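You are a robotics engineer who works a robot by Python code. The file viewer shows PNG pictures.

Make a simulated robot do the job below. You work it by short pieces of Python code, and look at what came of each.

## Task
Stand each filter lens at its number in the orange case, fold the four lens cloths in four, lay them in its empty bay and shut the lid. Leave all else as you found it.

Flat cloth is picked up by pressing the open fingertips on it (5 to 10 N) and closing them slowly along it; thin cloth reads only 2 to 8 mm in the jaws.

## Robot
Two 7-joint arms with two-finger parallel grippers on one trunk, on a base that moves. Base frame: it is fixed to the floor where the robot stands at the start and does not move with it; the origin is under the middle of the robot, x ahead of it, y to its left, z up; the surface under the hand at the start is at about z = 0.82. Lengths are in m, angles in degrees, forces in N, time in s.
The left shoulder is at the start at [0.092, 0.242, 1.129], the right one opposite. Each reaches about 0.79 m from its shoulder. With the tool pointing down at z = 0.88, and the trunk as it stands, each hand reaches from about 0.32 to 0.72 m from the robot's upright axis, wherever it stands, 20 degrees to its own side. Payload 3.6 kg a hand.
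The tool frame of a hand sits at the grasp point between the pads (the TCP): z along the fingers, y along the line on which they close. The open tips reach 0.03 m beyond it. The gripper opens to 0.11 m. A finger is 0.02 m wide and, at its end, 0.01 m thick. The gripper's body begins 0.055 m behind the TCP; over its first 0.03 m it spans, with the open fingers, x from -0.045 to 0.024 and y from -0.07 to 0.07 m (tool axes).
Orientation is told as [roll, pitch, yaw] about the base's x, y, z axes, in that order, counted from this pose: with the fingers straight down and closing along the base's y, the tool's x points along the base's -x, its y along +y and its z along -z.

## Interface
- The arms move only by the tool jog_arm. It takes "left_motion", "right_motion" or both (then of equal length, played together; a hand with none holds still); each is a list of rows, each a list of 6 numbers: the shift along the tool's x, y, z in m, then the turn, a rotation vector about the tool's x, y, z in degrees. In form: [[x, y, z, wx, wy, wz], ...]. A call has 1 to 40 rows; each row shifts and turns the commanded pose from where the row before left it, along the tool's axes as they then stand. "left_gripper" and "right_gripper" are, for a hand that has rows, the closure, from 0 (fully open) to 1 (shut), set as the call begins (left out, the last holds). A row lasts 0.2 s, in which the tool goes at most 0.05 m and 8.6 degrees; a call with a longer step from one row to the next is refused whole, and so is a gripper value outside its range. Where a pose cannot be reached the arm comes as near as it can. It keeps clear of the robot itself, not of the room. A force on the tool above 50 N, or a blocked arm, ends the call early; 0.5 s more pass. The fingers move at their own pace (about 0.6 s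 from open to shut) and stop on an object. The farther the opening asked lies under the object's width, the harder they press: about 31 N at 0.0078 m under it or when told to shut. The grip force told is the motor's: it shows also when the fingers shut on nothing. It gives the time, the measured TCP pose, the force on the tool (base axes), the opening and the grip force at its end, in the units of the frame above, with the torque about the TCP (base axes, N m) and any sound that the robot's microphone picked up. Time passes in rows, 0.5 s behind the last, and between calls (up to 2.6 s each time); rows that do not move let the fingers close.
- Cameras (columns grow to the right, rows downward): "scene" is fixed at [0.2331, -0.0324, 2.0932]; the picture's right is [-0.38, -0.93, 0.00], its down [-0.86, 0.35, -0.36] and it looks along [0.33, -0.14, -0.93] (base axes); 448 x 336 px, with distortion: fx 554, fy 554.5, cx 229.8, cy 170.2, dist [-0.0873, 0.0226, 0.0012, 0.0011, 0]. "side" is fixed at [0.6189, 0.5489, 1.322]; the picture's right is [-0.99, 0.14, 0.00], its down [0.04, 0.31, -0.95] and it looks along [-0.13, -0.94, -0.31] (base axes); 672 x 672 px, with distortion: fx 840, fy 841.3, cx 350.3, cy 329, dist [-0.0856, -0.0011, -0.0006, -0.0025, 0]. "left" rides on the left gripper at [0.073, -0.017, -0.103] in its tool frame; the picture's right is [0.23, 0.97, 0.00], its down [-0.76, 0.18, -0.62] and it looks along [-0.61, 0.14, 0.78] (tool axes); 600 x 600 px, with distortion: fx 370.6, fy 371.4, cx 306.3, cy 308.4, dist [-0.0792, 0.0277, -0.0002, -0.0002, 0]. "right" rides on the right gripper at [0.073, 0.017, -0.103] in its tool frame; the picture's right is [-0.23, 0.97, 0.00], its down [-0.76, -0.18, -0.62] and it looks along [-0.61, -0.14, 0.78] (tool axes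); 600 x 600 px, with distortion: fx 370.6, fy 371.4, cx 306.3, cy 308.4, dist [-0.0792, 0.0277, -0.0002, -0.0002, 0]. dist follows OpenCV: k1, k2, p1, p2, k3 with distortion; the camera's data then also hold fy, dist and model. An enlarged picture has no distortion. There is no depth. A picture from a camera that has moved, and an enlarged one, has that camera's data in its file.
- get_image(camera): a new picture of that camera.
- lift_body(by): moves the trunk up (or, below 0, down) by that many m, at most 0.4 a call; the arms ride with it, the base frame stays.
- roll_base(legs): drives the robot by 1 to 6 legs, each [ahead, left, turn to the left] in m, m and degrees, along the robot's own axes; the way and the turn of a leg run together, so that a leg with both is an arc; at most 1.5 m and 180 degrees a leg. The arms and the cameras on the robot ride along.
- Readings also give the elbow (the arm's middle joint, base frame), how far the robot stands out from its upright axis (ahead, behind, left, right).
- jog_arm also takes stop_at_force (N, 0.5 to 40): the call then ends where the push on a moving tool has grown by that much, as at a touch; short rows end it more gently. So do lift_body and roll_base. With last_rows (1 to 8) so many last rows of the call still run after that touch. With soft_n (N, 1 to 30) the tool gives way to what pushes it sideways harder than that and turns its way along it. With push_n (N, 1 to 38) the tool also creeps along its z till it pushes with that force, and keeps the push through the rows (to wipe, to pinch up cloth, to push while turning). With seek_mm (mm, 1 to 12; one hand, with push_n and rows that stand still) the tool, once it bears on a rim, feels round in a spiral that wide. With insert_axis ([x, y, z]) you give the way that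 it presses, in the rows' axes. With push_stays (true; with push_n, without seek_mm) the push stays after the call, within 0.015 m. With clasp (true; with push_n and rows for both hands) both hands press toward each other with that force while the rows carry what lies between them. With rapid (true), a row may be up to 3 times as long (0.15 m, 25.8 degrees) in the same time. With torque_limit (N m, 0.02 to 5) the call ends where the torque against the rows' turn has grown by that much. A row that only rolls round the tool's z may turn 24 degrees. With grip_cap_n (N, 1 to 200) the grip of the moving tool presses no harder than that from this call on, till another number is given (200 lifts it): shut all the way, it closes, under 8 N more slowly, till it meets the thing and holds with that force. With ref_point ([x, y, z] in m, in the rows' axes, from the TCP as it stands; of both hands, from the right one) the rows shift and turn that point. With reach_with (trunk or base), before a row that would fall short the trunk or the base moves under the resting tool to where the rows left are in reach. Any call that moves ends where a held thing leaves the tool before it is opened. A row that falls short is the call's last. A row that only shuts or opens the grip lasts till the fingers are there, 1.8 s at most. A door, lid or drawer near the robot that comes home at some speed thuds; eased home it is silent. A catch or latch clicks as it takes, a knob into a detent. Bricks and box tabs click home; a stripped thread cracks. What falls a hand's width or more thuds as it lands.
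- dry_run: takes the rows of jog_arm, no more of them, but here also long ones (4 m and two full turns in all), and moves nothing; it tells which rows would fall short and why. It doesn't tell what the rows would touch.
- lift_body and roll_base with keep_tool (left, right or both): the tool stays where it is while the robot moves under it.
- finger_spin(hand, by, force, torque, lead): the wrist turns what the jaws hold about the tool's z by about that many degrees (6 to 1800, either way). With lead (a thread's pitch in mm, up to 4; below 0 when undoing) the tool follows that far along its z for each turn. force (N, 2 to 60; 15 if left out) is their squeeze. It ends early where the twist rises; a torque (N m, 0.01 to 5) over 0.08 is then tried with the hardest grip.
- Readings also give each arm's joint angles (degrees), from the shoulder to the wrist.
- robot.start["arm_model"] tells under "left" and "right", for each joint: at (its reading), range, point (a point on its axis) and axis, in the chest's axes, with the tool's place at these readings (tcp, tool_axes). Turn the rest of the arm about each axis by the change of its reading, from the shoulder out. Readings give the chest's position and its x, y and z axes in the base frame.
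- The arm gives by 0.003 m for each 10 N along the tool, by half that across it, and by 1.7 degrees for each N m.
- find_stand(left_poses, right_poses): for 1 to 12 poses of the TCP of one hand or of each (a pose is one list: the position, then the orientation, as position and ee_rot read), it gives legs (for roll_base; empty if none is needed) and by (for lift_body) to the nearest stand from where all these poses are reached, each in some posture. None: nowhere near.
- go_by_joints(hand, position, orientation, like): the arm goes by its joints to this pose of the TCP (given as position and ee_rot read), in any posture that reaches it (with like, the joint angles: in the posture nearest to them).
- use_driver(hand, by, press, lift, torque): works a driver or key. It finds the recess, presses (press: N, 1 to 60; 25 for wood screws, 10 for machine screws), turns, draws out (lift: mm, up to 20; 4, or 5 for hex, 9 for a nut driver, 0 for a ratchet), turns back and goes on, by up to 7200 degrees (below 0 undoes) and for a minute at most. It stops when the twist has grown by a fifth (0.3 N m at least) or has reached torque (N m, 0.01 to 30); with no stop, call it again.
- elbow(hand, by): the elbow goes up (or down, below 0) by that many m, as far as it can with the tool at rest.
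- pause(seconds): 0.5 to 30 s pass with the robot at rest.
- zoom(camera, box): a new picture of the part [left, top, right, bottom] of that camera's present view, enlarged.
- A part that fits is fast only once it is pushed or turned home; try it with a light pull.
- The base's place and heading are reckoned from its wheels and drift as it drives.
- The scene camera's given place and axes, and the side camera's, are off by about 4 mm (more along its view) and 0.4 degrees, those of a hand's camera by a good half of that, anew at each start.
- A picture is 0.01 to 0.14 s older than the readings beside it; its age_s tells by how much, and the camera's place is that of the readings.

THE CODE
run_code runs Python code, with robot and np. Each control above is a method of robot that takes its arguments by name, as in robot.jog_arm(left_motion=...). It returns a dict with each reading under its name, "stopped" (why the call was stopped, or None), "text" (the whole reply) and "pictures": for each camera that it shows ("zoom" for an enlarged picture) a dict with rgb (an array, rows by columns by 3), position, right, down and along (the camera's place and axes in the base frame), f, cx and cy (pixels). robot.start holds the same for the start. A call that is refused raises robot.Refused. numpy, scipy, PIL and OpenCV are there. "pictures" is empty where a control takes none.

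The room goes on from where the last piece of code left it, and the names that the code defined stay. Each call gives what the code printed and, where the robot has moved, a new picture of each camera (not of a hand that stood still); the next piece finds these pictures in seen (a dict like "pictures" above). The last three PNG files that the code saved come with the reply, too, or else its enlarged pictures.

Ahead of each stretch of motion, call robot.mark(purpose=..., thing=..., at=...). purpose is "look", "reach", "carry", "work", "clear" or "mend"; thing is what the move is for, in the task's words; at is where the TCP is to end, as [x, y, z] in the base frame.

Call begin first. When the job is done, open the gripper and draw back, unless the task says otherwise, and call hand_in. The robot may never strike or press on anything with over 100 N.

Request:
begin()

```text
The code runs in /workdir/runs/start0.
clock: 0.0
left_position: [0.4117, 0.0314, 1.1265]
left_ee_rot: [0.2, 0.1, -0.1]
left_ft_force: [0.0, 0.0, 0.0]
left_wrist_torque: [0.0, 0.0, 0.0]
left_grip_width: 0.1099
left_grip_force: 0.2
left_joint angles: [130.8, 18.5, -88.6, 101.2, -99.6, 116.6, -134.8]
left_elbow: [0.3569, 0.3129, 1.2789]
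right_position: [0.2845, -0.2025, 1.1618]
right_ee_rot: [0.2, 0.0, -0.3]
right_ft_force: [0.0, 0.0, 0.0]
right_wrist_torque: [0.0, 0.0, 0.0]
right_grip_width: 0.1099
right_grip_force: 0.0
right_joint angles: [129.7, 51.7, -66.1, 132.3, -97.0, 138.8, -140.4]
right_elbow: [0.2749, -0.4701, 1.2399]
trunk travel left (down, up): [-0.246, 0.517]
robot x, y, heading: [-0.0029, 0.0026, -0.2]
stands out: [0.47, 0.28, 0.37, 0.54]
chest position: [0.0728, -0.0004, 1.1328]
chest axes: [[0.9797, 0.0, -0.2007], [0.0, 1.0, 0.0001], [0.2007, -0.0001, 0.9797]]
at 0 s; pictures: scene, right, left, side
```

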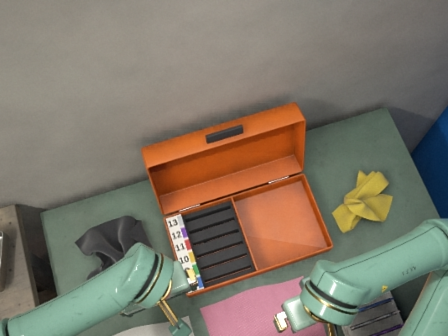

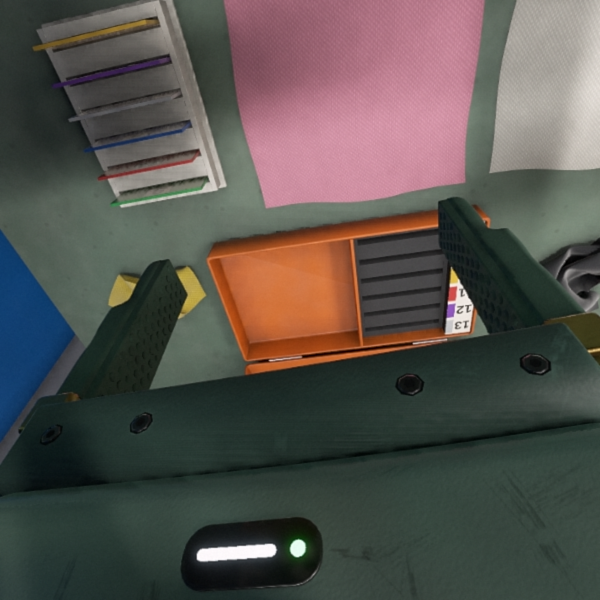

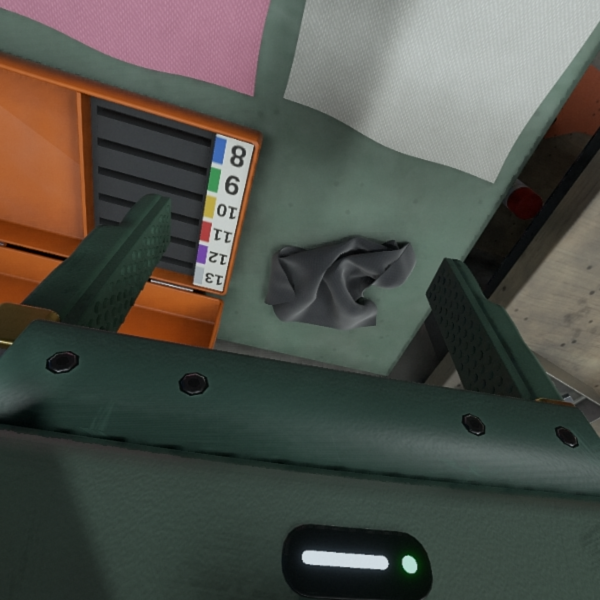

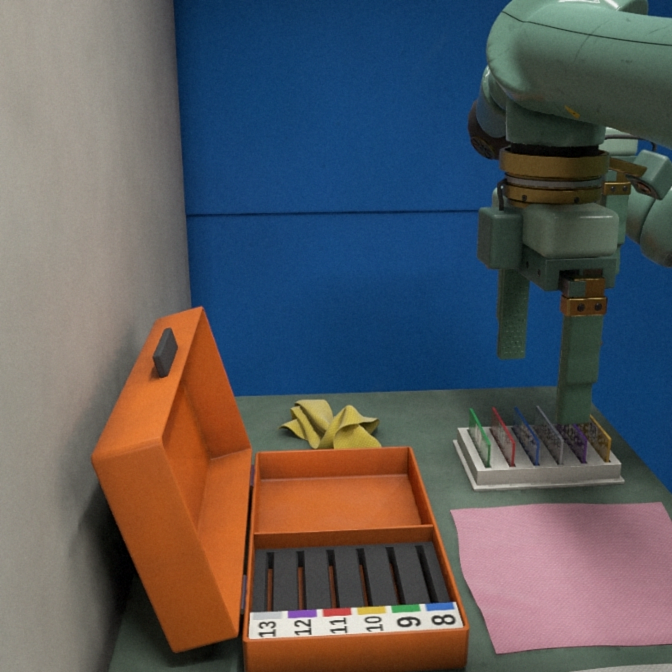

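```python
import cv2, json
from PIL import Image
print(robot.start.keys())
for k,v in robot.start['pictures'].items():
    print(k,{a:(b if a!='rgb' else b.shape) for a,b in v.items()})
print(robot.start['arm_model'])
z=robot.zoom(camera='side',box=[440,380,640,520])
Image.fromarray(z['pictures']['zoom']['rgb']).save('a.png')
print({a:(b if a!='rgb' else b.shape) for a,b in z['pictures']['zoom'].items()})
z=robot.zoom(camera='right',box=[20,0,260,240])
Image.fromarray(z['pictures']['zoom']['rgb']).save('b.png')
z=robot.zoom(camera='scene',box=[0,80,448,336])
Image.fromarray(z['pictures']['zoom']['rgb']).save('c.png')
```

```text
dict_keys(['stopped', 'text', 'clock', 'left_position', 'left_ee_rot', 'left_ft_force', 'left_wrist_torque', 'left_grip_width', 'left_grip_force', 'left_joint angles', 'left_elbow', 'right_position', 'right_ee_rot', 'right_ft_force', 'right_wrist_torque', 'right_grip_width', 'right_grip_force', 'right_joint angles', 'right_elbow', 'trunk travel left (down, up)', 'robot x, y, heading', 'stands out', 'chest position', 'chest axes', 'pictures', 'arm_model'])
scene {'position': array([ 0.2331, -0.0324,  2.0932]), 'right': array([-0.3792, -0.9253,  0.    ]), 'down': array([-0.8637,  0.354 , -0.3587]), 'along': array([ 0.3319, -0.136 , -0.9334]), 'f': 554.0, 'cx': 229.8, 'cy': 170.2, 'fy': 554.5, 'dist': array([-0.0873,  0.0226,  0.0012,  0.0011,  0.    ]), 'model': 'radial', 'age_s': 0.029, 'rgb': (336, 448, 3)}
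right {'position': array([ 0.2116, -0.1854,  1.2647]), 'right': array([0.2325, 0.9726, 0.0026]), 'down': array([ 0.7608, -0.1835,  0.6224]), 'along': array([ 0.6058, -0.1428, -0.7827]), 'f': 370.6, 'cx': 306.3, 'cy': 308.4, 'fy': 371.4, 'dist': array([-0.0792,  0.0277, -0.0002, -0.0002,  0.    ]), 'model': 'radial', 'age_s': 0.022, 'rgb': (600, 600, 3)}
left {'position': array([0.3389, 0.0136, 1.23  ]), 'right': array([-0.2258,  0.9742,  0.0016]), 'down': array([0.7625, 0.1757, 0.6228]), 'along': array([ 0.6064,  0.1418, -0.7824]), 'f': 370.6, 'cx': 306.3, 'cy': 308.4, 'fy': 371.4, 'dist': array([-0.0792,  0.0277, -0.0002, -0.0002,  0.    ]), 'model': 'radial', 'age_s': 0.038, 'rgb': (600, 600, 3)}
side {'position': array([0.6189, 0.5489, 1.322 ]), 'right': array([-0.9899,  0.1418,  0.    ]), 'down': array([ 0.044 ,  0.3072, -0.9506]), 'along': array([-0.1348, -0.941 , -0.3103]), 'f': 840.0, 'cx': 350.3, 'cy': 329.0, 'fy': 841.3, 'dist': array([-0.0856, -0.0011, -0.0006, -0.0025,  0.    ]), 'model': 'radial', 'age_s': 0.04, 'rgb': (672, 672, 3)}
{'left': {'at': [130.84, 18.5, -88.62, 101.22, -99.58, 116.6, -134.75], 'range': [[-66.0, 170.0], [-23.0, 147.0], [-147.0, 147.0], [2.0, 144.0], [-164.0, 164.0], [-164.0, 164.0], [-172.0, 172.0]], 'point': [[0.0193, 0.1738, 0.0002], [0.0194, 0.2418, 0.0001], [0.0865, 0.2715, 0.0582], [0.2496, 0.3132, 0.2004], [0.2788, 0.2255, 0.2287], [0.2945, 0.0313, 0.2484], [0.3055, 0.0314, 0.1945]], 'axis': [[0.0, -1.0, 0.0001], [-0.6544, 0.0001, 0.7561], [-0.7171, -0.3173, -0.6206], [0.66, -0.023, -0.7509], [-0.0802, 0.9917, -0.1008], [0.5026, 0.6075, 0.6151], [-0.2003, -0.0029, 0.9797]], 'slides': [False, False, False, False, False, False, False], 'tcp': [0.3325, 0.0318, 0.0623], 'tool_axes': [[-0.9797, 0.0011, -0.2003], [0.0005, 1.0, 0.003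], [0.2003, 0.0029, -0.9797]]}, 'right': {'at': [129.68, 51.72, -66.11, 132.25, -96.96, 138.85, -140.41], 'range': [[-66.0, 170.0], [-23.0, 147.0], [-147.0, 147.0], [2.0, 144.0], [-164.0, 164.0], [-164.0, 164.0], [-172.0, 172.0]], 'point': [[0.0193, -0.1736, 0.0002], [0.0193, -0.2416, 0.0002], [0.064, -0.3151, 0.0373], [0.1766, -0.47, 0.1462], [0.1831, -0.3885, 0.1978], [0.1629, -0.203, 0.2573], [0.174, -0.2028, 0.2034]], 'axis': [[0.0, -1.0, 0.0001], [0.6389, -0.0001, -0.7693], [0.4766, -0.7849, 0.3959], [-0.8287, -0.2508, 0.5004], [-0.1032, 0.9471, 0.3037], [-0.4375, 0.672, -0.5975], [0.2009, 0.0041, -0.9796]], 'slides': [False, False, False, False, False, False, False], 'tcp': [0.2011, -0.2023, 0.0712], 'tool_axes': [[-0.9796, 0.0048, -0.2008], [0.0039, 1.0, 0.0049], [0.2009, 0.0041, -0.9796]]}}
{'position': array([0.6189, 0.5489, 1.322 ]), 'right': array([-0.9899,  0.1418,  0.    ]), 'down': array([ 0.044 ,  0.3072, -0.9506]), 'along': array([-0.1348, -0.941 , -0.3103]), 'f': 2750.8, 'cx': -294.6, 'cy': -65.5, 'age_s': 0.04, 'rgb': (672, 672, 3)}
at 0 s; pictures: a.png, b.png, c.png
```

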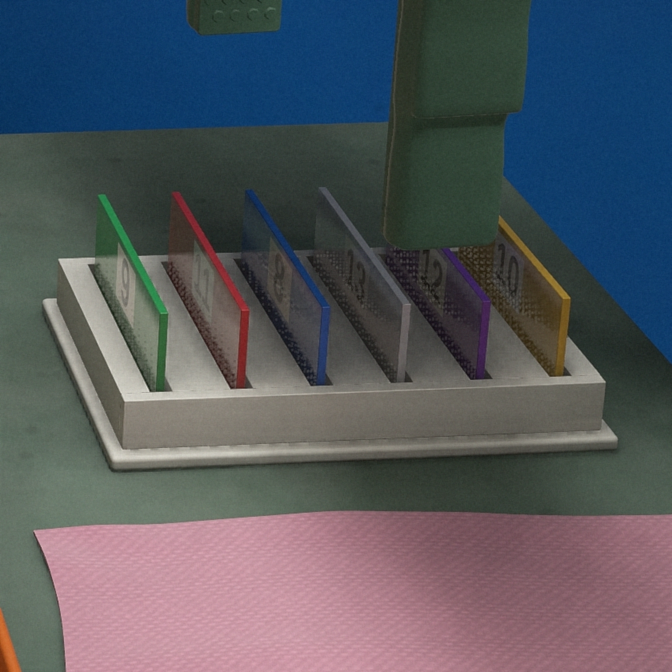

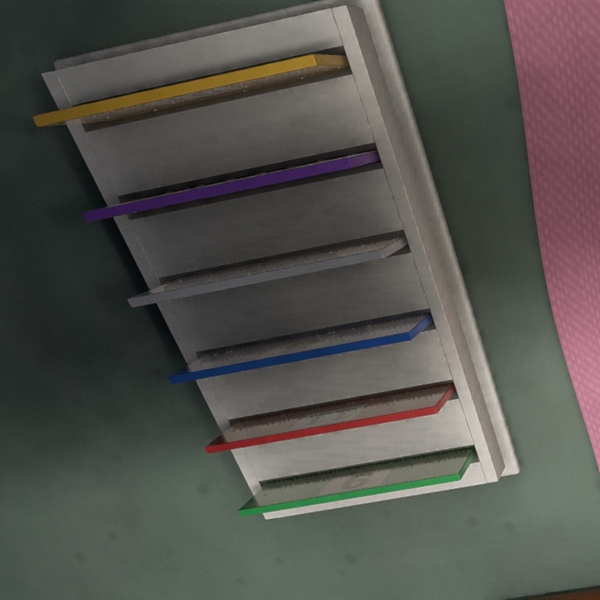

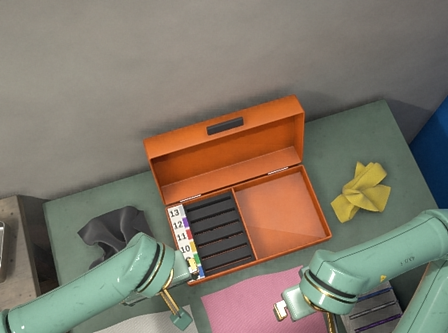

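```python
def save(p,name):
    Image.fromarray(p['rgb']).save(name)
def zm(cam,box,name=None):
    z=robot.zoom(camera=cam,box=box)['pictures']['zoom']
    if name: save(z,name)
    return z
def ray(p,u,v):
    fy=p.get('fy',p['f'])
    if 'dist' in p and p['dist'] is not None:
        K=np.array([[p['f'],0,p['cx']],[0,fy,p['cy']],[0,0,1]])
        xy=cv2.undistortPoints(np.array([[[u,v]]],float),K,np.array(p['dist'],float))[0,0]
    else:
        xy=np.array([(u-p['cx'])/p['f'],(v-p['cy'])/fy])
    d=np.array(p['along'])+xy[0]*np.array(p['right'])+xy[1]*np.array(p['down'])
    return np.array(p['position']),d/np.linalg.norm(d)
def onz(p,u,v,z):
    o,d=ray(p,u,v); return o+d*(z-o[2])/d[2]
def proj(p,P):
    P=np.atleast_2d(np.array(P,float))-np.array(p['position'])
    x=P@np.array(p['right']);y=P@np.array(p['down']);zz=P@np.array(p['along'])
    x=x/zz;y=y/zz
    if 'dist' in p and p['dist'] is not None:
        k1,k2,p1,p2,k3=p['dist'];r2=x*x+y*y
        f=1+k1*r2+k2*r2**2+k3*r2**3
        x,y=x*f+2*p1*x*y+p2*(r2+2*x*x),y*f+p1*(r2+2*y*y)+2*p2*x*y
    return np.stack([p['cx']+p['f']*x,p['cy']+p.get('fy',p['f'])*y],1)
def tri(obs):
    A=np.zeros((3,3));b=np.zeros(3)
    rs=[ray(*o) for o in obs]
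    for o,d in rs:
        M=np.eye(3)-np.outer(d,d);A+=M;b+=M@o
    P=np.linalg.solve(A,b)
    return P,[round(float(np.linalg.norm((np.eye(3)-np.outer(d,d))@(P-o))),4) for o,d in rs]
np.set_printoptions(precision=4,suppress=True,linewidth=150)
S0=robot.start['pictures']
Z1=zm('side',[220,420,490,690-18],'a.png')
Z2=zm('left',[0,30,300,330],'b.png')
Z3=zm('right',[190,150,510,470],'c.png')
```

```text
at 0 s; pictures: a.png, b.png, c.png
```

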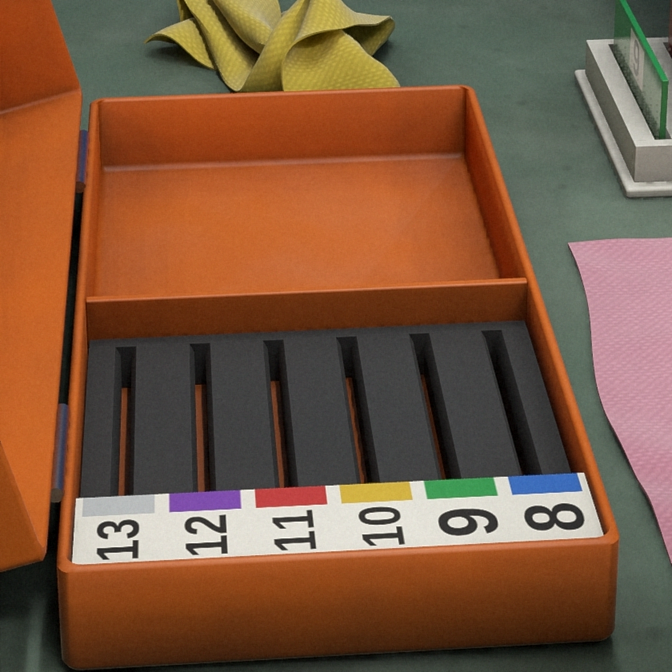

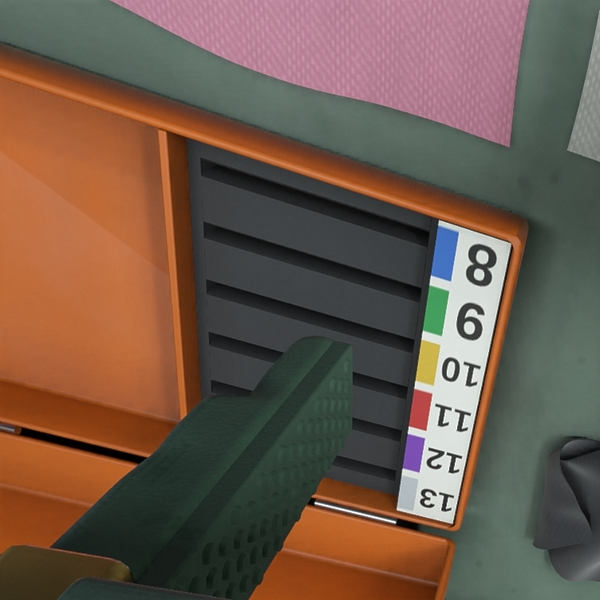

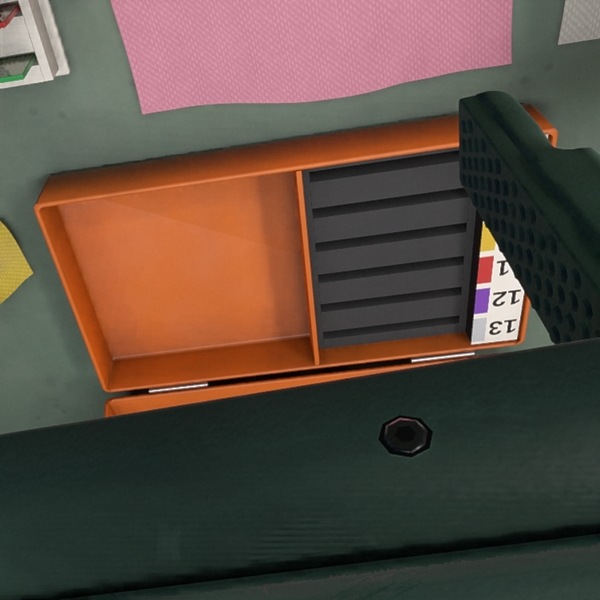

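```python
print('nr',tri([(Z3,37,207),(Z1,470,87)]))
print('fr',tri([(Z3,105,392),(Z1,92,100)]))
print('nl',tri([(Z2,525,236),(Z1,617,540)]))
print('fl',tri([(Z2,460,530),(Z1,60,570),(Z3,522,345)]))
print('divn',tri([(Z3,299,172),(Z1,526,281),(Z2,163,131)]))
print('divf',tri([(Z3,316,363),(Z1,87,299)]))
print('slot8 r',tri([(Z3,309,170),(Z1,492,331),(Z2,201,165)]))
print('pink fr',tri([(Z3,142,114),(Z1,569,243)]))
print('pink fl',tri([(Z3,511,64),(Z2,510,146),(S0['side'],497,652)]))
print('label near-right',tri([(Z2,439,220),(Z1,584,473)]))
print('label far-right',tri([(Z2,397,510),(Z1,77,499),(Z3,472,344)]))
for cam in ['left','right','side','scene']:
    p=S0[cam]
    im=cv2.resize(p['rgb'],None,fx=1.5,fy=1.5,interpolation=cv2.INTER_CUBIC)
    Image.fromarray(im).save(cam+'.png')
```

```text
nr (array([ 0.4147, -0.3586,  0.8678]), [0.0003, 0.0003])
fr (array([ 0.6012, -0.3756,  0.8649]), [0.0008, 0.0008])
nl (array([ 0.4372, -0.0077,  0.871 ]), [0.0025, 0.0025])
fl (array([ 0.6253, -0.0261,  0.865 ]), [0.0054, 0.0016, 0.0045])
divn (array([ 0.4301, -0.1772,  0.8657]), [0.0034, 0.0024, 0.0051])
divf (array([ 0.6097, -0.1949,  0.8643]), [0.0007, 0.0007])
slot8 r (array([ 0.4442, -0.1709,  0.846 ]), [0.0032, 0.0034, 0.0048])
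pink fr (array([ 0.3841, -0.2778,  0.8244]), [0.0004, 0.0004])
pink fl (array([ 0.4067, -0.0279,  0.8257]), [0.0046, 0.0052, 0.002])
label near-right (array([ 0.4388, -0.0483,  0.8687]), [0.0013, 0.0013])
label far-right (array([ 0.6185, -0.0657,  0.8629]), [0.0039, 0.0015, 0.0031])
at 0 s; pictures: right.png, side.png, scene.png
```

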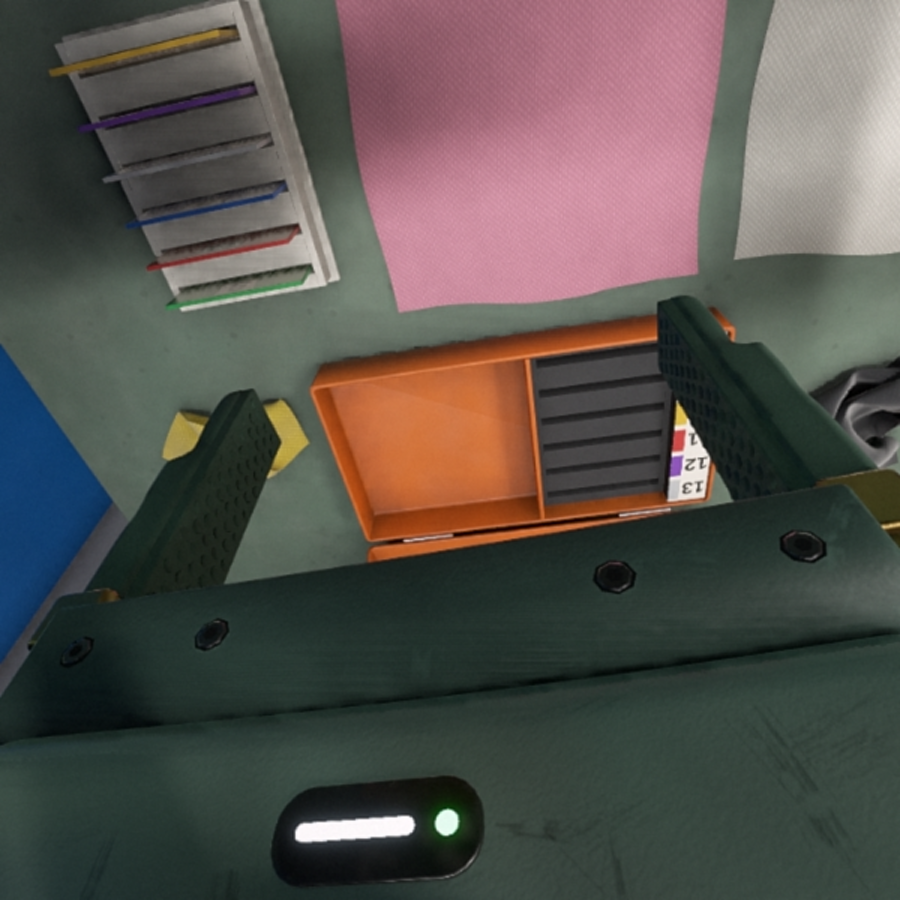

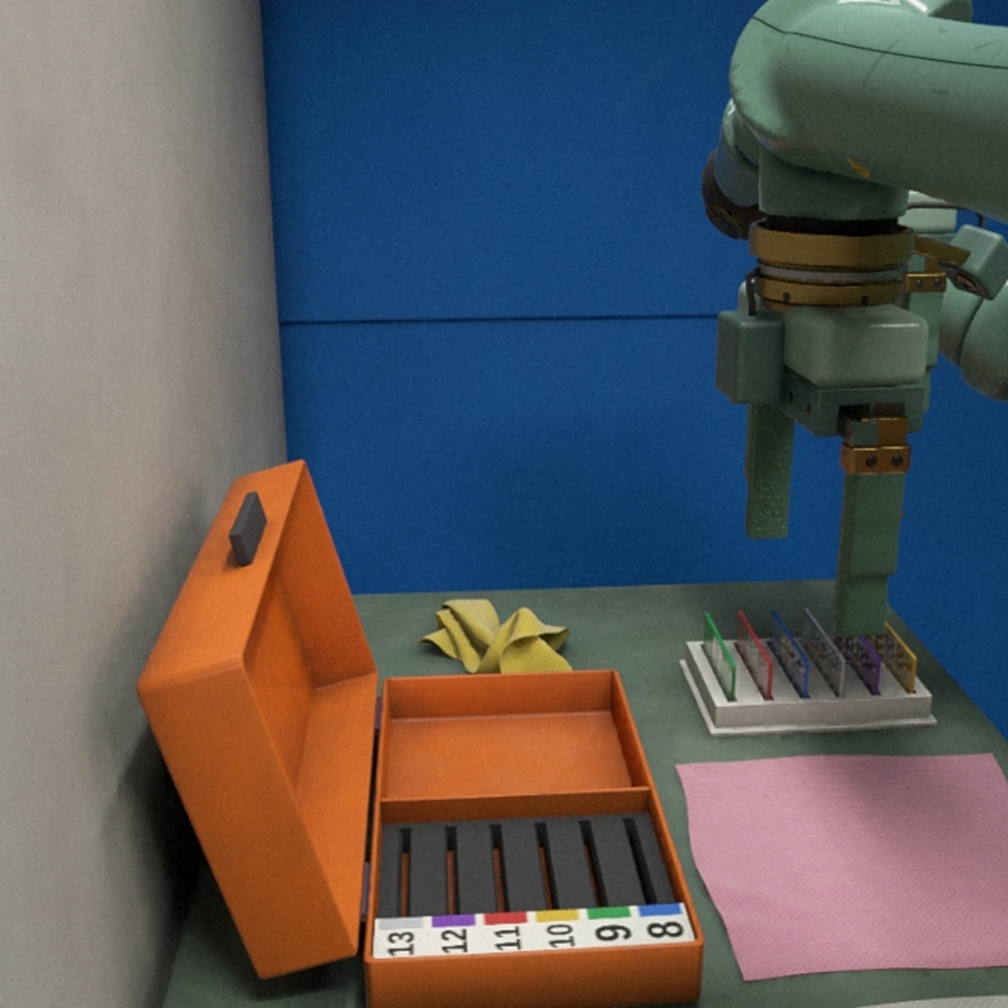

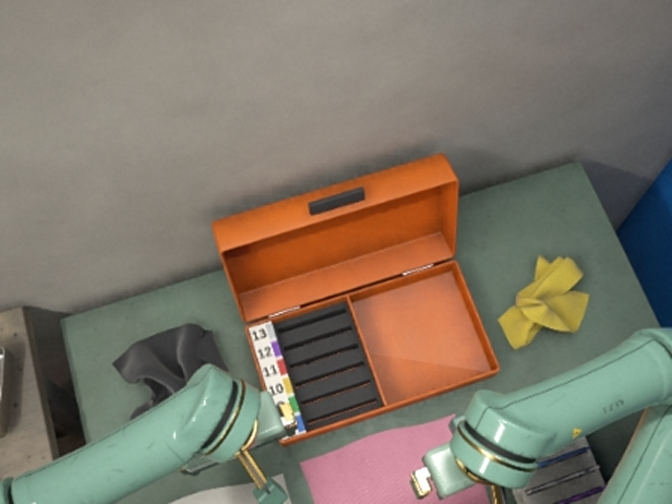

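```python
def ortho(p,z,xr,yr,res=0.001,grid=0.05,name=None):
    # picture: up = +x, left = +y
    xs=np.arange(xr[1],xr[0],-res);ys=np.arange(yr[1],yr[0],-res)
    X,Y=np.meshgrid(xs,ys,indexing='ij')
    P=np.stack([X.ravel(),Y.ravel(),np.full(X.size,z)],1)
    uv=proj(p,P).astype(np.float32)
    Q=P-np.array(p['position']);zz=Q@np.array(p['along'])
    r=np.hypot(Q@np.array(p['right']),Q@np.array(p['down']))/np.maximum(zz,1e-6)
    uv[(zz<=0)|(r>1.6)]=-10
    im=cv2.remap(p['rgb'],uv[:,0].reshape(X.shape),uv[:,1].reshape(X.shape),cv2.INTER_CUBIC)
    im=np.ascontiguousarray(im)
    if grid:
        ov=im.copy()
        for x in np.arange(np.ceil(xr[0]/grid)*grid,xr[1],grid):
            r=int(round((xr[1]-x)/res));cv2.line(ov,(0,r),(im.shape[1],r),(255,255,255),1)
        for y in np.arange(np.ceil(yr[0]/grid)*grid,yr[1],grid):
            c=int(round((yr[1]-y)/res));cv2.line(ov,(c,0),(c,im.shape[0]),(255,255,255),1)
        im=cv2.addWeighted(ov,0.25,im,0.75,0)
        for x in np.arange(np.ceil(xr[0]/grid)*grid,xr[1],grid):
            r=int(round((xr[1]-x)/res));cv2.putText(im,'%.2f'%x,(2,r-2),0,0.38,(255,255,0),1)
        for y in np.arange(np.ceil(yr[0]/grid)*grid,yr[1],grid):
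            c=int(round((yr[1]-y)/res));cv2.putText(im,'%.2f'%y,(c+2,12),0,0.38,(0,255,255),1)
    if name: Image.fromarray(im).save(name)
    return im
for c,n in zip(['scene','right','left'],'abc'):
    ortho(S0[c],0.823,(0.05,0.85),(-0.8,0.5),res=0.00125,name=n+'.png')
```

```text
at 0 s; pictures: a.png, b.png, c.png
```

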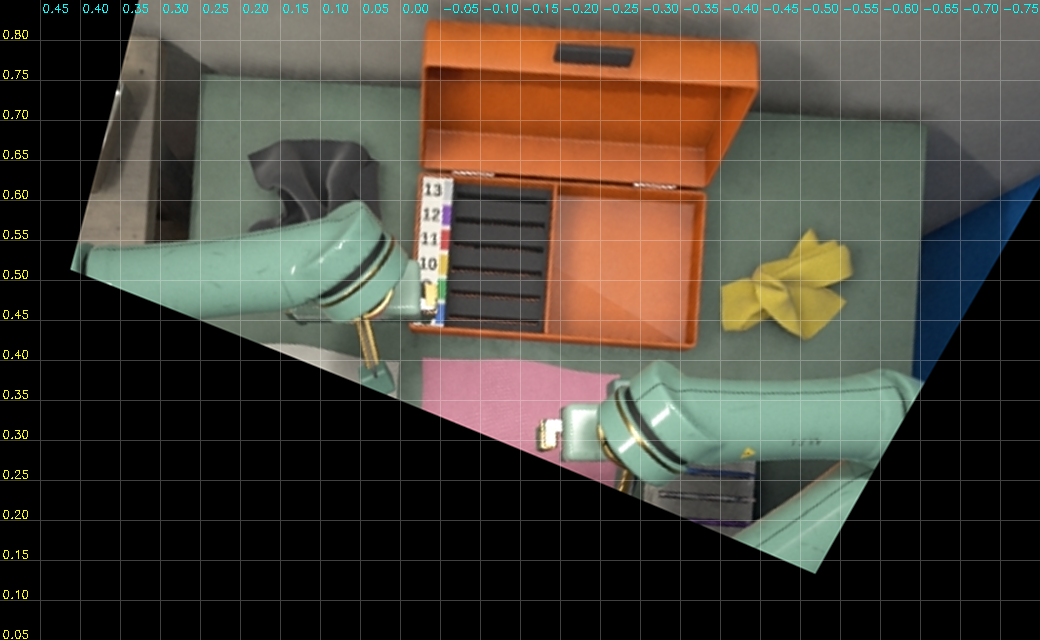

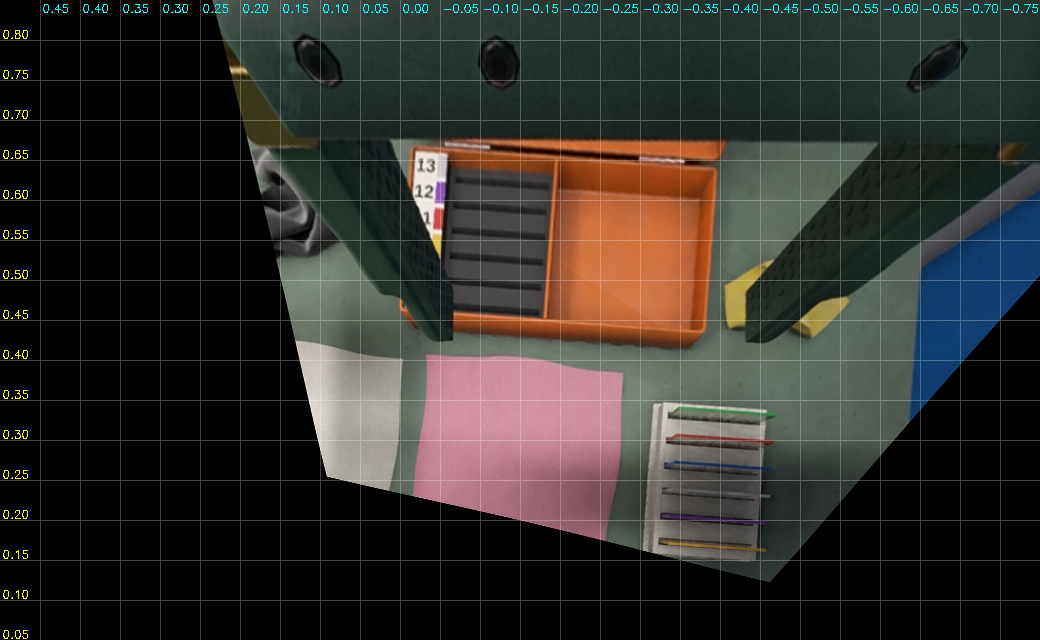

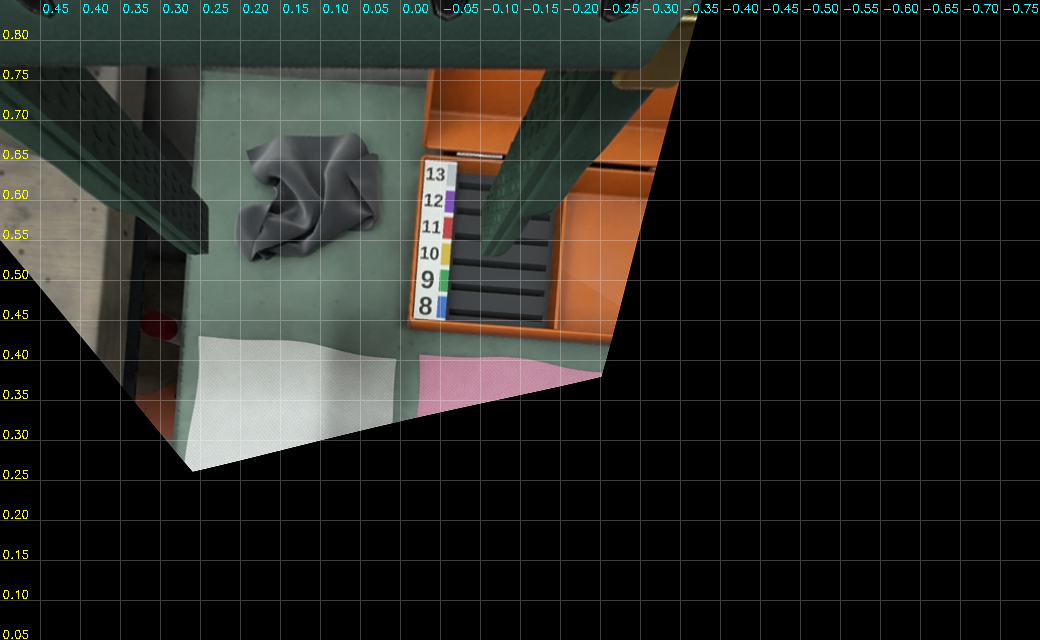

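```python
ZR1=zm('side',[450,370,630,550],'a.png')
ZR2=zm('right',[20,0,240,220],'b.png')
ZC=zm('right',[340,210,480,350],'c.png')
```

```text
at 0 s; pictures: a.png, b.png, c.png
```

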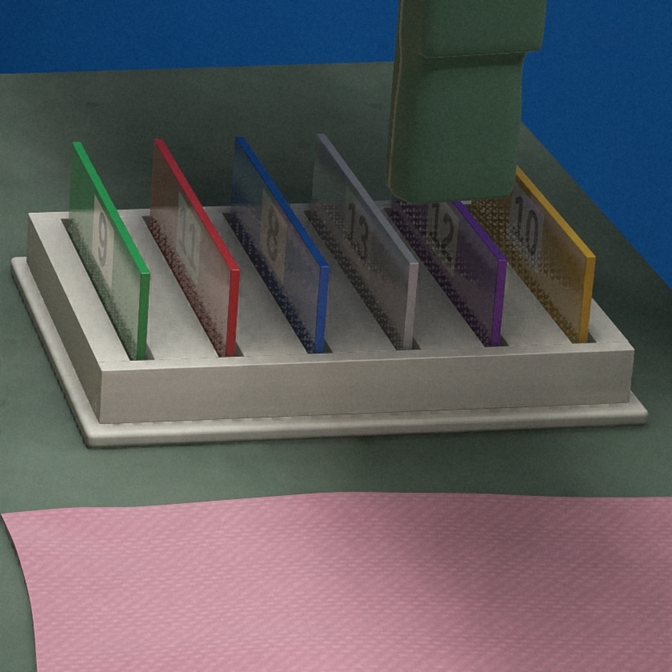

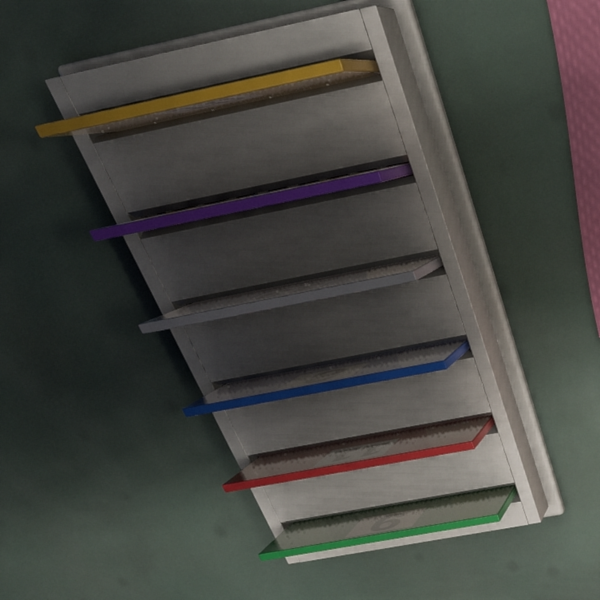

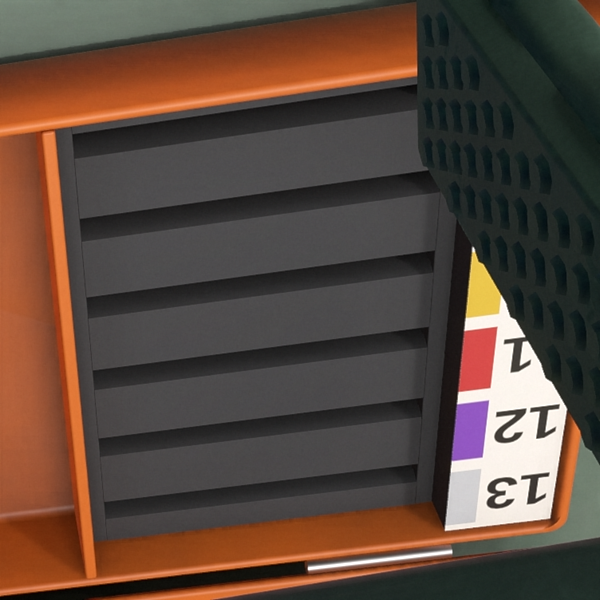

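```python
L={'9':[((77,143),(259,555)),((145,274),(500,517))],
   '11':[((158,140),(224,487)),((234,269),(473,447))],
   '8':[((240,138),(184,411)),((324,266),(445,366))],
   '13':[((321,134),(139,328)),((414,263),(414,274))],
   '12':[(None,(91,235)),((502,260),(379,175))],
   '10':[(None,(36,130)),((590,257),(342,65))]}
for k,v in L.items():
    out=[]
    for a,b in v:
        if a: P,e=tri([(ZR1,*a),(ZR2,*b)])
        else: P,e=onz(ZR2,*b,0.879),None
        out.append(P);print(k,P,e)
    d=out[1]-out[0];print('   mid',(out[0]+out[1])/2,'len',np.linalg.norm(d),'ang',np.degrees(np.arctan2(-d[0],d[1])))
print('rack top corners',tri([(ZR1,101,372),(ZR2,527,523)]),tri([(ZR1,28,213),(ZR2,288,563)]),tri([(ZR1,633,349),(ZR2,375,6)]))
print('rack base',tri([(ZR1,88,436),(ZR2,561,514)]))
# slots: near edge / far edge, right end
sl=[((74,135),(75,158),(501,330),(483,331)),((80,218),(82,241),(428,333),(410,334)),((86,297),(88,317),(356,337),(337,337)),((92,370),(94,389),(283,340),(264,340)),((98,438),(100,455),(209,343),(190,344)),((104,502),(105,518),(136,347),(116,347))]
for a,b,c,d in sl:
    print(tri([(ZC,*a),(Z1,*c)]),tri([(ZC,*b),(Z1,*d)]))
for a in [(438,171),(438,194),(433,252),(433,273),(428,328),(427,347),(423,399),(422,417),(418,464),(417,481)]:
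    print(onz(ZC,*a,0.847))
```

```text
9 [ 0.3168 -0.433   0.8801] [0.0011, 0.0011]
9 [ 0.3248 -0.326   0.8803] [0.0005, 0.0005]
   mid [ 0.3208 -0.3795  0.8802] len 0.10729372698896596 ang -4.320384895111459
11 [ 0.2875 -0.4301  0.8808] [0.001, 0.001]
11 [ 0.2955 -0.3244  0.8812] [0.0, 0.0]
   mid [ 0.2915 -0.3773  0.881 ] len 0.10601748165963798 ang -4.375450114668044
8 [ 0.2577 -0.4278  0.881 ] [0.0007, 0.0007]
8 [ 0.2657 -0.322   0.8814] [0.0001, 0.0001]
   mid [ 0.2617 -0.3749  0.8812] len 0.106052925541772 ang -4.330702484216845
13 [ 0.2281 -0.4256  0.8818] [0.0004, 0.0004]
13 [ 0.2355 -0.3195  0.8815] [0.0001, 0.0001]
   mid [ 0.2318 -0.3725  0.8817] len 0.10627754756439395 ang -3.9564417152859854
12 [ 0.1984 -0.4247  0.879 ] None
12 [ 0.206  -0.3175  0.8817] [0.0001, 0.0001]
   mid [ 0.2022 -0.3711  0.8803] len 0.10750067732829435 ang -4.050904655325226
10 [ 0.1685 -0.4226  0.879 ] None
10 [ 0.1769 -0.3147  0.8821] [0.0003, 0.0003]
   mid [ 0.1727 -0.3686  0.8806] len 0.10823250364314993 ang -4.412413556255035
rack top corners (array([ 0.3391, -0.3269,  0.8459]), [0.0009, 0.0009]) (array([ 0.3315, -0.4417,  0.8494]), [0.0009, 0.0009]) (array([ 0.1626, -0.3066,  0.8514]), [0.0006, 0.0006])
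rack base (array([ 0.345 , -0.3163,  0.8279]), [0.0001, 0.0001])
(array([ 0.4414, -0.173 ,  0.8492]), [0.0005, 0.0005]) (array([ 0.449 , -0.1738,  0.849 ]), [0.0007, 0.0007])
(array([ 0.4713, -0.1757,  0.8485]), [0.0, 0.0]) (array([ 0.4791, -0.1761,  0.8488]), [0.0005, 0.0005])
(array([ 0.5012, -0.178 ,  0.848 ]), [0.0003, 0.0003]) (array([ 0.509 , -0.1785,  0.8483]), [0.0002, 0.0002])
(array([ 0.5312, -0.1803,  0.8478]), [0.0002, 0.0002]) (array([ 0.539 , -0.1808,  0.8482]), [0.0002, 0.0002])
(array([ 0.5614, -0.1825,  0.8476]), [0.0, 0.0]) (array([ 0.5691, -0.1829,  0.8476]), [0.0, 0.0])
(array([ 0.5913, -0.1844,  0.8474]), [0.0002, 0.0002]) (array([ 0.5993, -0.1852,  0.8474]), [0.0, 0.0])
[ 0.4814 -0.0666  0.847 ]
[ 0.4897 -0.0666  0.847 ]
[ 0.511  -0.0683  0.847 ]
[ 0.5191 -0.0684  0.847 ]
[ 0.5408 -0.0701  0.847 ]
[ 0.5487 -0.0705  0.847 ]
[ 0.5708 -0.0721  0.847 ]
[ 0.5787 -0.0725  0.847 ]
[ 0.6001 -0.0741  0.847 ]
[ 0.6082 -0.0746  0.847 ]
at 0 s; pictures: none, as the robot has not moved
```

```python
from scipy.spatial.transform import Rotation as Rot, Slerp
from scipy.interpolate import PchipInterpolator, CubicSpline
R0=np.diag([-1.,1,-1])
def RM(rpy): return Rot.from_euler('xyz',rpy,degrees=True).as_matrix()@R0
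def RPY(R): return Rot.from_matrix(R@R0).as_euler('xyz',degrees=True)
ST={'r':robot.start}
def cur(h):
    r=ST['r'];return np.array(r[h+'_position'],float),RM(r[h+'_ee_rot'])
def asR(o):
    o=np.array(o,float)
    if o.ndim==0: return RM([0,0,float(o)])
    return o if o.shape==(3,3) else RM(o)
def rows_from(poses,start):
    p,R=start;rows=[]
    for q,Q in poses:
        rows.append(list(R.T@(np.array(q)-p))+list(Rot.from_matrix(R.T@Q).as_rotvec(degrees=True)))
        p,R=np.array(q),Q
    return [[float(x) for x in r] for r in rows]
def dry(h,wps,start=None):
    poses=[(np.array(p,float),asR(o)) for p,o in wps]
    r=robot.dry_run(**{h+'_motion':rows_from(poses,start or cur(h))})
    return r
YAW=-4.4
r=dry('right',[((0.321,-0.3795,0.95),90+YAW),((0.321,-0.3795,0.885),90+YAW),((0.173,-0.369,0.885),90+YAW),((0.45,-0.118,0.885),90+YAW),((0.6,-0.13,0.885),90+YAW)])
print(r['text']);print(r.keys())
r=dry('right',[((0.321,-0.3795,0.95),-90+YAW),((0.321,-0.3795,0.885),-90+YAW),((0.173,-0.369,0.885),-90+YAW),((0.45,-0.118,0.885),-90+YAW),((0.6,-0.13,0.885),-90+YAW)])
print(r['text'])
```

```text
right hand would fall short: row 1, 2, 3, 4, 5 (row 1: joint 7 at its end (1 is at the shoulder); short by 0.195 m and 61.0 degrees; another posture of the arm reaches the last pose; with reach_with the robot looks for a place from which the rows are in reach)
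dict_keys(['stopped', 'text', 'right hand would fall short', 'pictures'])
right hand would fall short: row 3, 4 (row 3: joint 4 at its end (1 is at the shoulder); short by 0.113 m and 0.0 degrees; another posture of the arm reaches the last pose; with reach_with the robot looks for a place from which the rows are in reach)
at 0 s; pictures: scene, side
```

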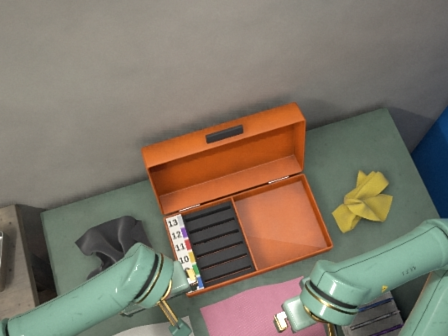

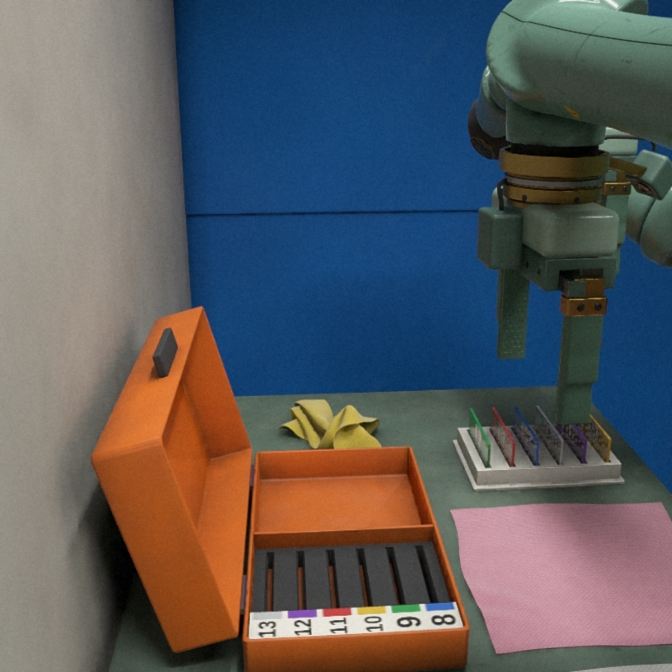

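```python
from scipy.optimize import least_squares
AM=robot.start['arm_model']
def chest(r=None):
    r=r or ST['r'];return np.array(r['chest position']),np.array(r['chest axes']).T
def fk(h,q,ch=None,full=False):
    m=AM[h];T=np.eye(4);pts=[]
    for i in range(7):
        a=np.array(m['axis'][i]);a=a/np.linalg.norm(a);p=np.array(m['point'][i])
        pts.append(T[:3,:3]@p+T[:3,3])
        R=Rot.from_rotvec(a*np.radians(q[i]-m['at'][i])).as_matrix()
        A=np.eye(4);A[:3,:3]=R;A[:3,3]=p-R@p;T=T@A
    P=T[:3,:3]@np.array(m['tcp'])+T[:3,3];R=T[:3,:3]@np.array(m['tool_axes']).T
    c,C=ch or chest()
    if full: return c+C@P,C@R,[c+C@x for x in pts]
    return c+C@P,C@R
for h in ['left','right']:
    P,R,pts=fk(h,robot.start[h+'_joint angles'],full=True);print(P,RPY(R));print(np.array(pts))
for yaw in [-94.4,85.6]:
    poses=[[0.321,-0.3795,0.885,0,0,yaw],[0.173,-0.369,0.885,0,0,yaw],[0.173,-0.369,0.95,0,0,yaw],[0.45,-0.118,0.885,0,0,yaw],[0.6,-0.13,0.885,0,0,yaw],[0.6,-0.13,0.95,0,0,yaw]]
    r=robot.find_stand(right_poses=poses);print(r['text'])
```

```text
[0.4112 0.0313 1.127 ] [ 0.1455  0.0369 -0.1036]
[[0.0917 0.1734 1.1291]
 [0.0918 0.2414 1.129 ]
 [0.1693 0.2711 1.1724]
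 [0.3577 0.3128 1.2789]
 [0.392  0.2251 1.3008]
 [0.4113 0.0309 1.317 ]
 [0.4113 0.031  1.262 ]]
[ 0.2842 -0.2026  1.1621] [ 0.2283 -0.1209 -0.2202]
[[ 0.0917 -0.174   1.1291]
 [ 0.0917 -0.242   1.1291]
 [ 0.143  -0.3155  1.1565]
 [ 0.2752 -0.4703  1.2406]
 [ 0.2918 -0.3888  1.2899]
 [ 0.2837 -0.2033  1.3521]
 [ 0.2839 -0.2031  1.2971]]
legs: [[-0.075, 0.075, 0.0], [0.0, 0.0, 30.0]]
by: 0.0
legs: [[-0.075, 0.075, 0.0], [0.0, 0.0, 30.0]]
by: 0.0
at 0 s; pictures: scene, side
```

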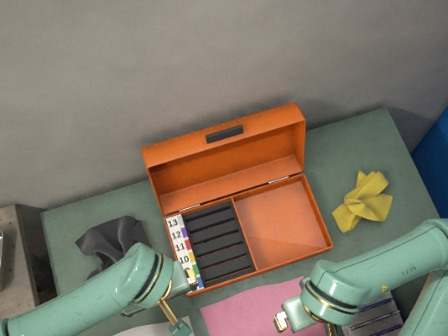

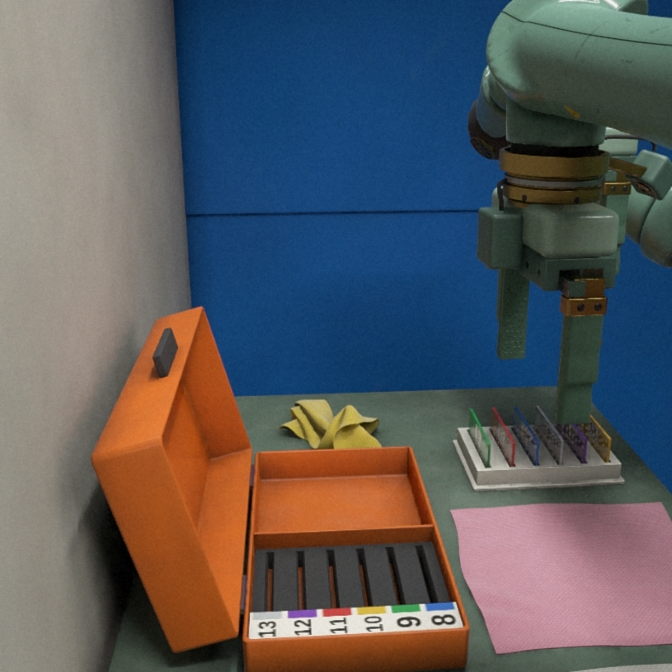

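```python
LENS={9:(0.3208,-0.3795),11:(0.2912,-0.3773),8:(0.2615,-0.375),13:(0.2318,-0.3728),12:(0.2022,-0.3706),10:(0.1727,-0.3684)}
SLOT={8+i:(0.4496+0.0299*i,-0.1186-0.0023*i) for i in range(6)}
def test(dx,dy,dz,yaw=-94.4):
    s=np.array([dx,dy,dz])
    w=[(0.32,-0.38,0.96),(0.32,-0.38,0.885),(0.6,-0.13,0.95),(0.6,-0.13,0.885),(0.45,-0.12,0.95),(0.173,-0.369,0.95),(0.173,-0.369,0.885),(0.173,-0.369,0.95),(0.5,-0.12,0.95)]
    r=dry('right',[(np.array(p)-s,yaw) for p in w])
    print((dx,dy,dz),r['text'][:230])
for a in [(-0.06,0.06,0),(-0.06,0.06,0.1),(-0.03,0.1,0),(-0.05,0.1,0),(-0.06,0,0.15),(-0.04,0.0,0.2),(0,0,0.22),(-0.08,0.08,0),(-0.07,0.12,0)]:
    test(*a)
```

```text
(-0.06, 0.06, 0) right hand would fall short: row 6, 7, 8, 9 (row 6: joint 4 at its end (1 is at the shoulder); short by 0.08 m and 0.0 degrees; another posture of the arm reaches the last pose; with reach_with the robot looks for a place from whi
(-0.06, 0.06, 0.1) every row is in reach
(-0.03, 0.1, 0) every row is in reach
(-0.05, 0.1, 0) every row is in reach
(-0.06, 0, 0.15) right hand would fall short: row 4, 6, 8 (row 4: the arm is stretched; short by 0.03 m and 0.0 degrees; another posture of the arm reaches the last pose; with reach_with the robot looks for a place from which the rows are in reach
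(-0.04, 0.0, 0.2) right hand would fall short: row 1, 4 (row 1: joint 4 at its end (1 is at the shoulder); short by 0.323 m and 68.0 degrees; another posture of the arm reaches the last pose; with reach_with the robot looks for a place from which t
(0, 0, 0.22) right hand would fall short: row 1, 2, 3, 6, 7, 8 (row 1: joint 4 at its end (1 is at the shoulder); short by 0.364 m and 74.0 degrees; another posture of the arm reaches the last pose; with reach_with the robot looks for a place 
(-0.08, 0.08, 0) every row is in reach
(-0.07, 0.12, 0) every row is in reach
at 0 s; pictures: scene, side
```

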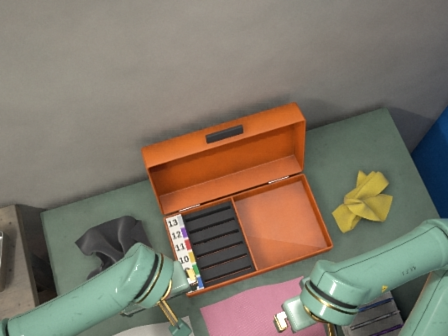

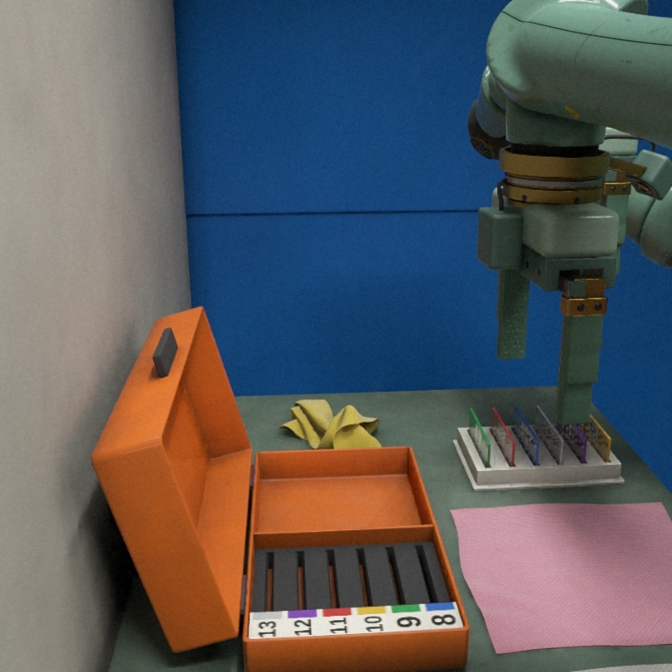

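```python
def show(r,hands=('left','right')):
    s='t=%.1f stopped=%s'%(r.get('clock',-1),r.get('stopped'))
    for h in hands:
        if h+'_position' in r:
            s+='\n %s p=%s rot=%s F=%s w=%.4f gf=%.1f q=%s'%(h,np.array(r[h+'_position']),np.array(r[h+'_ee_rot']),np.array(r[h+'_ft_force']),r[h+'_grip_width'],r[h+'_grip_force'],np.array(r[h+'_joint angles']))
    known=set(robot.start.keys())
    for k,v in r.items():
        if k not in known: s+='\n  %s: %s'%(k,v)
    print(s)
def upd(r):
    d=dict(ST['r']);d.update({k:v for k,v in r.items()});ST['r']=d;return r
def dense(start,wps,rad=0.03,n=400):
    # polyline with rounded corners; orientation spread along the way
    P=[start[0]]+[np.array(w[0],float) for w in wps];Rs=[start[1]]+[asR(w[1]) for w in wps]
    seg=[max(np.linalg.norm(P[i+1]-P[i]),Rot.from_matrix(Rs[i].T@Rs[i+1]).magnitude()*0.3,1e-5) for i in range(len(P)-1)]
    s=np.concatenate([[0],np.cumsum(seg)]);sl=Slerp(s,Rot.from_matrix(np.array(Rs)))
    u=np.linspace(0,s[-1],n);P=np.array(P)
    lin=lambda t:np.array([np.interp(t,s,P[:,k]) for k in range(3)]).T
    X=lin(u)
    for i in range(1,len(P)-1):
        r=min(rad,seg[i-1]*0.5,seg[i]*0.5);m=np.abs(u-s[i])<r
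        t=((u[m]-s[i]+r)/(2*r))[:,None]
        X[m]=(1-t)**2*lin(s[i]-r)+2*t*(1-t)*P[i]+t**2*lin(s[i]+r)
    return u,X,sl
def prof(n,ease=0.25):
    t=(np.arange(n)+0.5)/n
    v=np.minimum(1,np.minimum(0.3+0.7*t/ease,0.3+0.7*(1-t)/ease)) if ease>0 else np.ones(n)
    return np.cumsum(v)/v.sum()
def sample(d,n,ease):
    u,X,sl=d;t=np.minimum(prof(n,ease)*u[-1],u[-1])
    return [(np.array([np.interp(x,u,X[:,k]) for k in range(3)]),sl(x).as_matrix()) for x in t]
def plan(left=None,right=None,step=0.04,ang=8.0,rad=0.03,ease=0.25,n=None,starts=None):
    D={h:(((starts or {}).get(h) or cur(h)),w) for h,w in (('left',left),('right',right)) if w is not None}
    DD={h:dense(s,w,rad) for h,(s,w) in D.items()}
    for k in ([n] if n else range(1,200)):
        out={h:rows_from(sample(DD[h],k,ease),D[h][0]) for h in D}
        if n or all(np.linalg.norm(r[:3])<=step and np.linalg.norm(r[3:])<=ang for h in out for r in out[h]): break
    return {h+'_motion':v for h,v in out.items()}
def go(left=None,right=None,lg=None,rg=None,step=0.04,ang=8.0,rad=0.03,ease=0.25,n=None,hold=0,pre=0,check=True,quiet=False,**kw):
    m=plan(left,right,step,ang,rad,ease,n)
    for k in m: m[k]=[[0.]*6]*pre+m[k]+[[0.]*6]*hold
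    if check:
        t=robot.dry_run(**m)['text']
        if 'every row is in reach' not in t: raise RuntimeError(t)
    if lg is not None: kw['left_gripper']=lg
    if rg is not None: kw['right_gripper']=rg
    r=upd(robot.jog_arm(**m,**kw))
    if not quiet: show(r,[k[:-7] for k in m])
    return r
def G(w): return float(np.clip(1-w/0.11,0,1))
robot.mark(purpose='reach',thing='filter lens 9',at=[0.321,-0.38,0.9])
r=upd(robot.roll_base(legs=[[-0.068,0.083,0]]))
print(r['text'])
```

```text
clock: 1.6
left_position: [0.3445, 0.1131, 1.1263]
left_ee_rot: [0.1, 0.0, 0.1]
left_ft_force: [0.2, 0.1, 0.4]
left_wrist_torque: [0.01, 0.03, -0.01]
left_grip_width: 0.1099
left_grip_force: 0.1
left_joint angles: [130.8, 18.5, -88.6, 101.3, -99.6, 116.6, -134.7]
left_elbow: [0.2909, 0.3941, 1.2788]
right_position: [0.218, -0.1212, 1.1624]
right_ee_rot: [0.2, 0.0, -0.2]
right_ft_force: [0.2, 0.3, 0.0]
right_wrist_torque: [-0.04, 0.04, 0.02]
right_grip_width: 0.1099
right_grip_force: 0.1
right_joint angles: [129.7, 51.7, -66.1, 132.2, -97.0, 138.9, -140.5]
right_elbow: [0.2102, -0.389, 1.2409]
trunk travel left (down, up): [-0.246, 0.517]
robot x, y, heading: [-0.0669, 0.0756, 0.0]
stands out: [0.47, 0.32, 0.37, 0.54]
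chest position: [0.0055, 0.0809, 1.1329]
chest axes: [[0.9798, 0.0019, -0.1999], [-0.0021, 1.0, -0.0006], [0.1999, 0.001, 0.9798]]
at 2 s; pictures: scene, right, left, side
```

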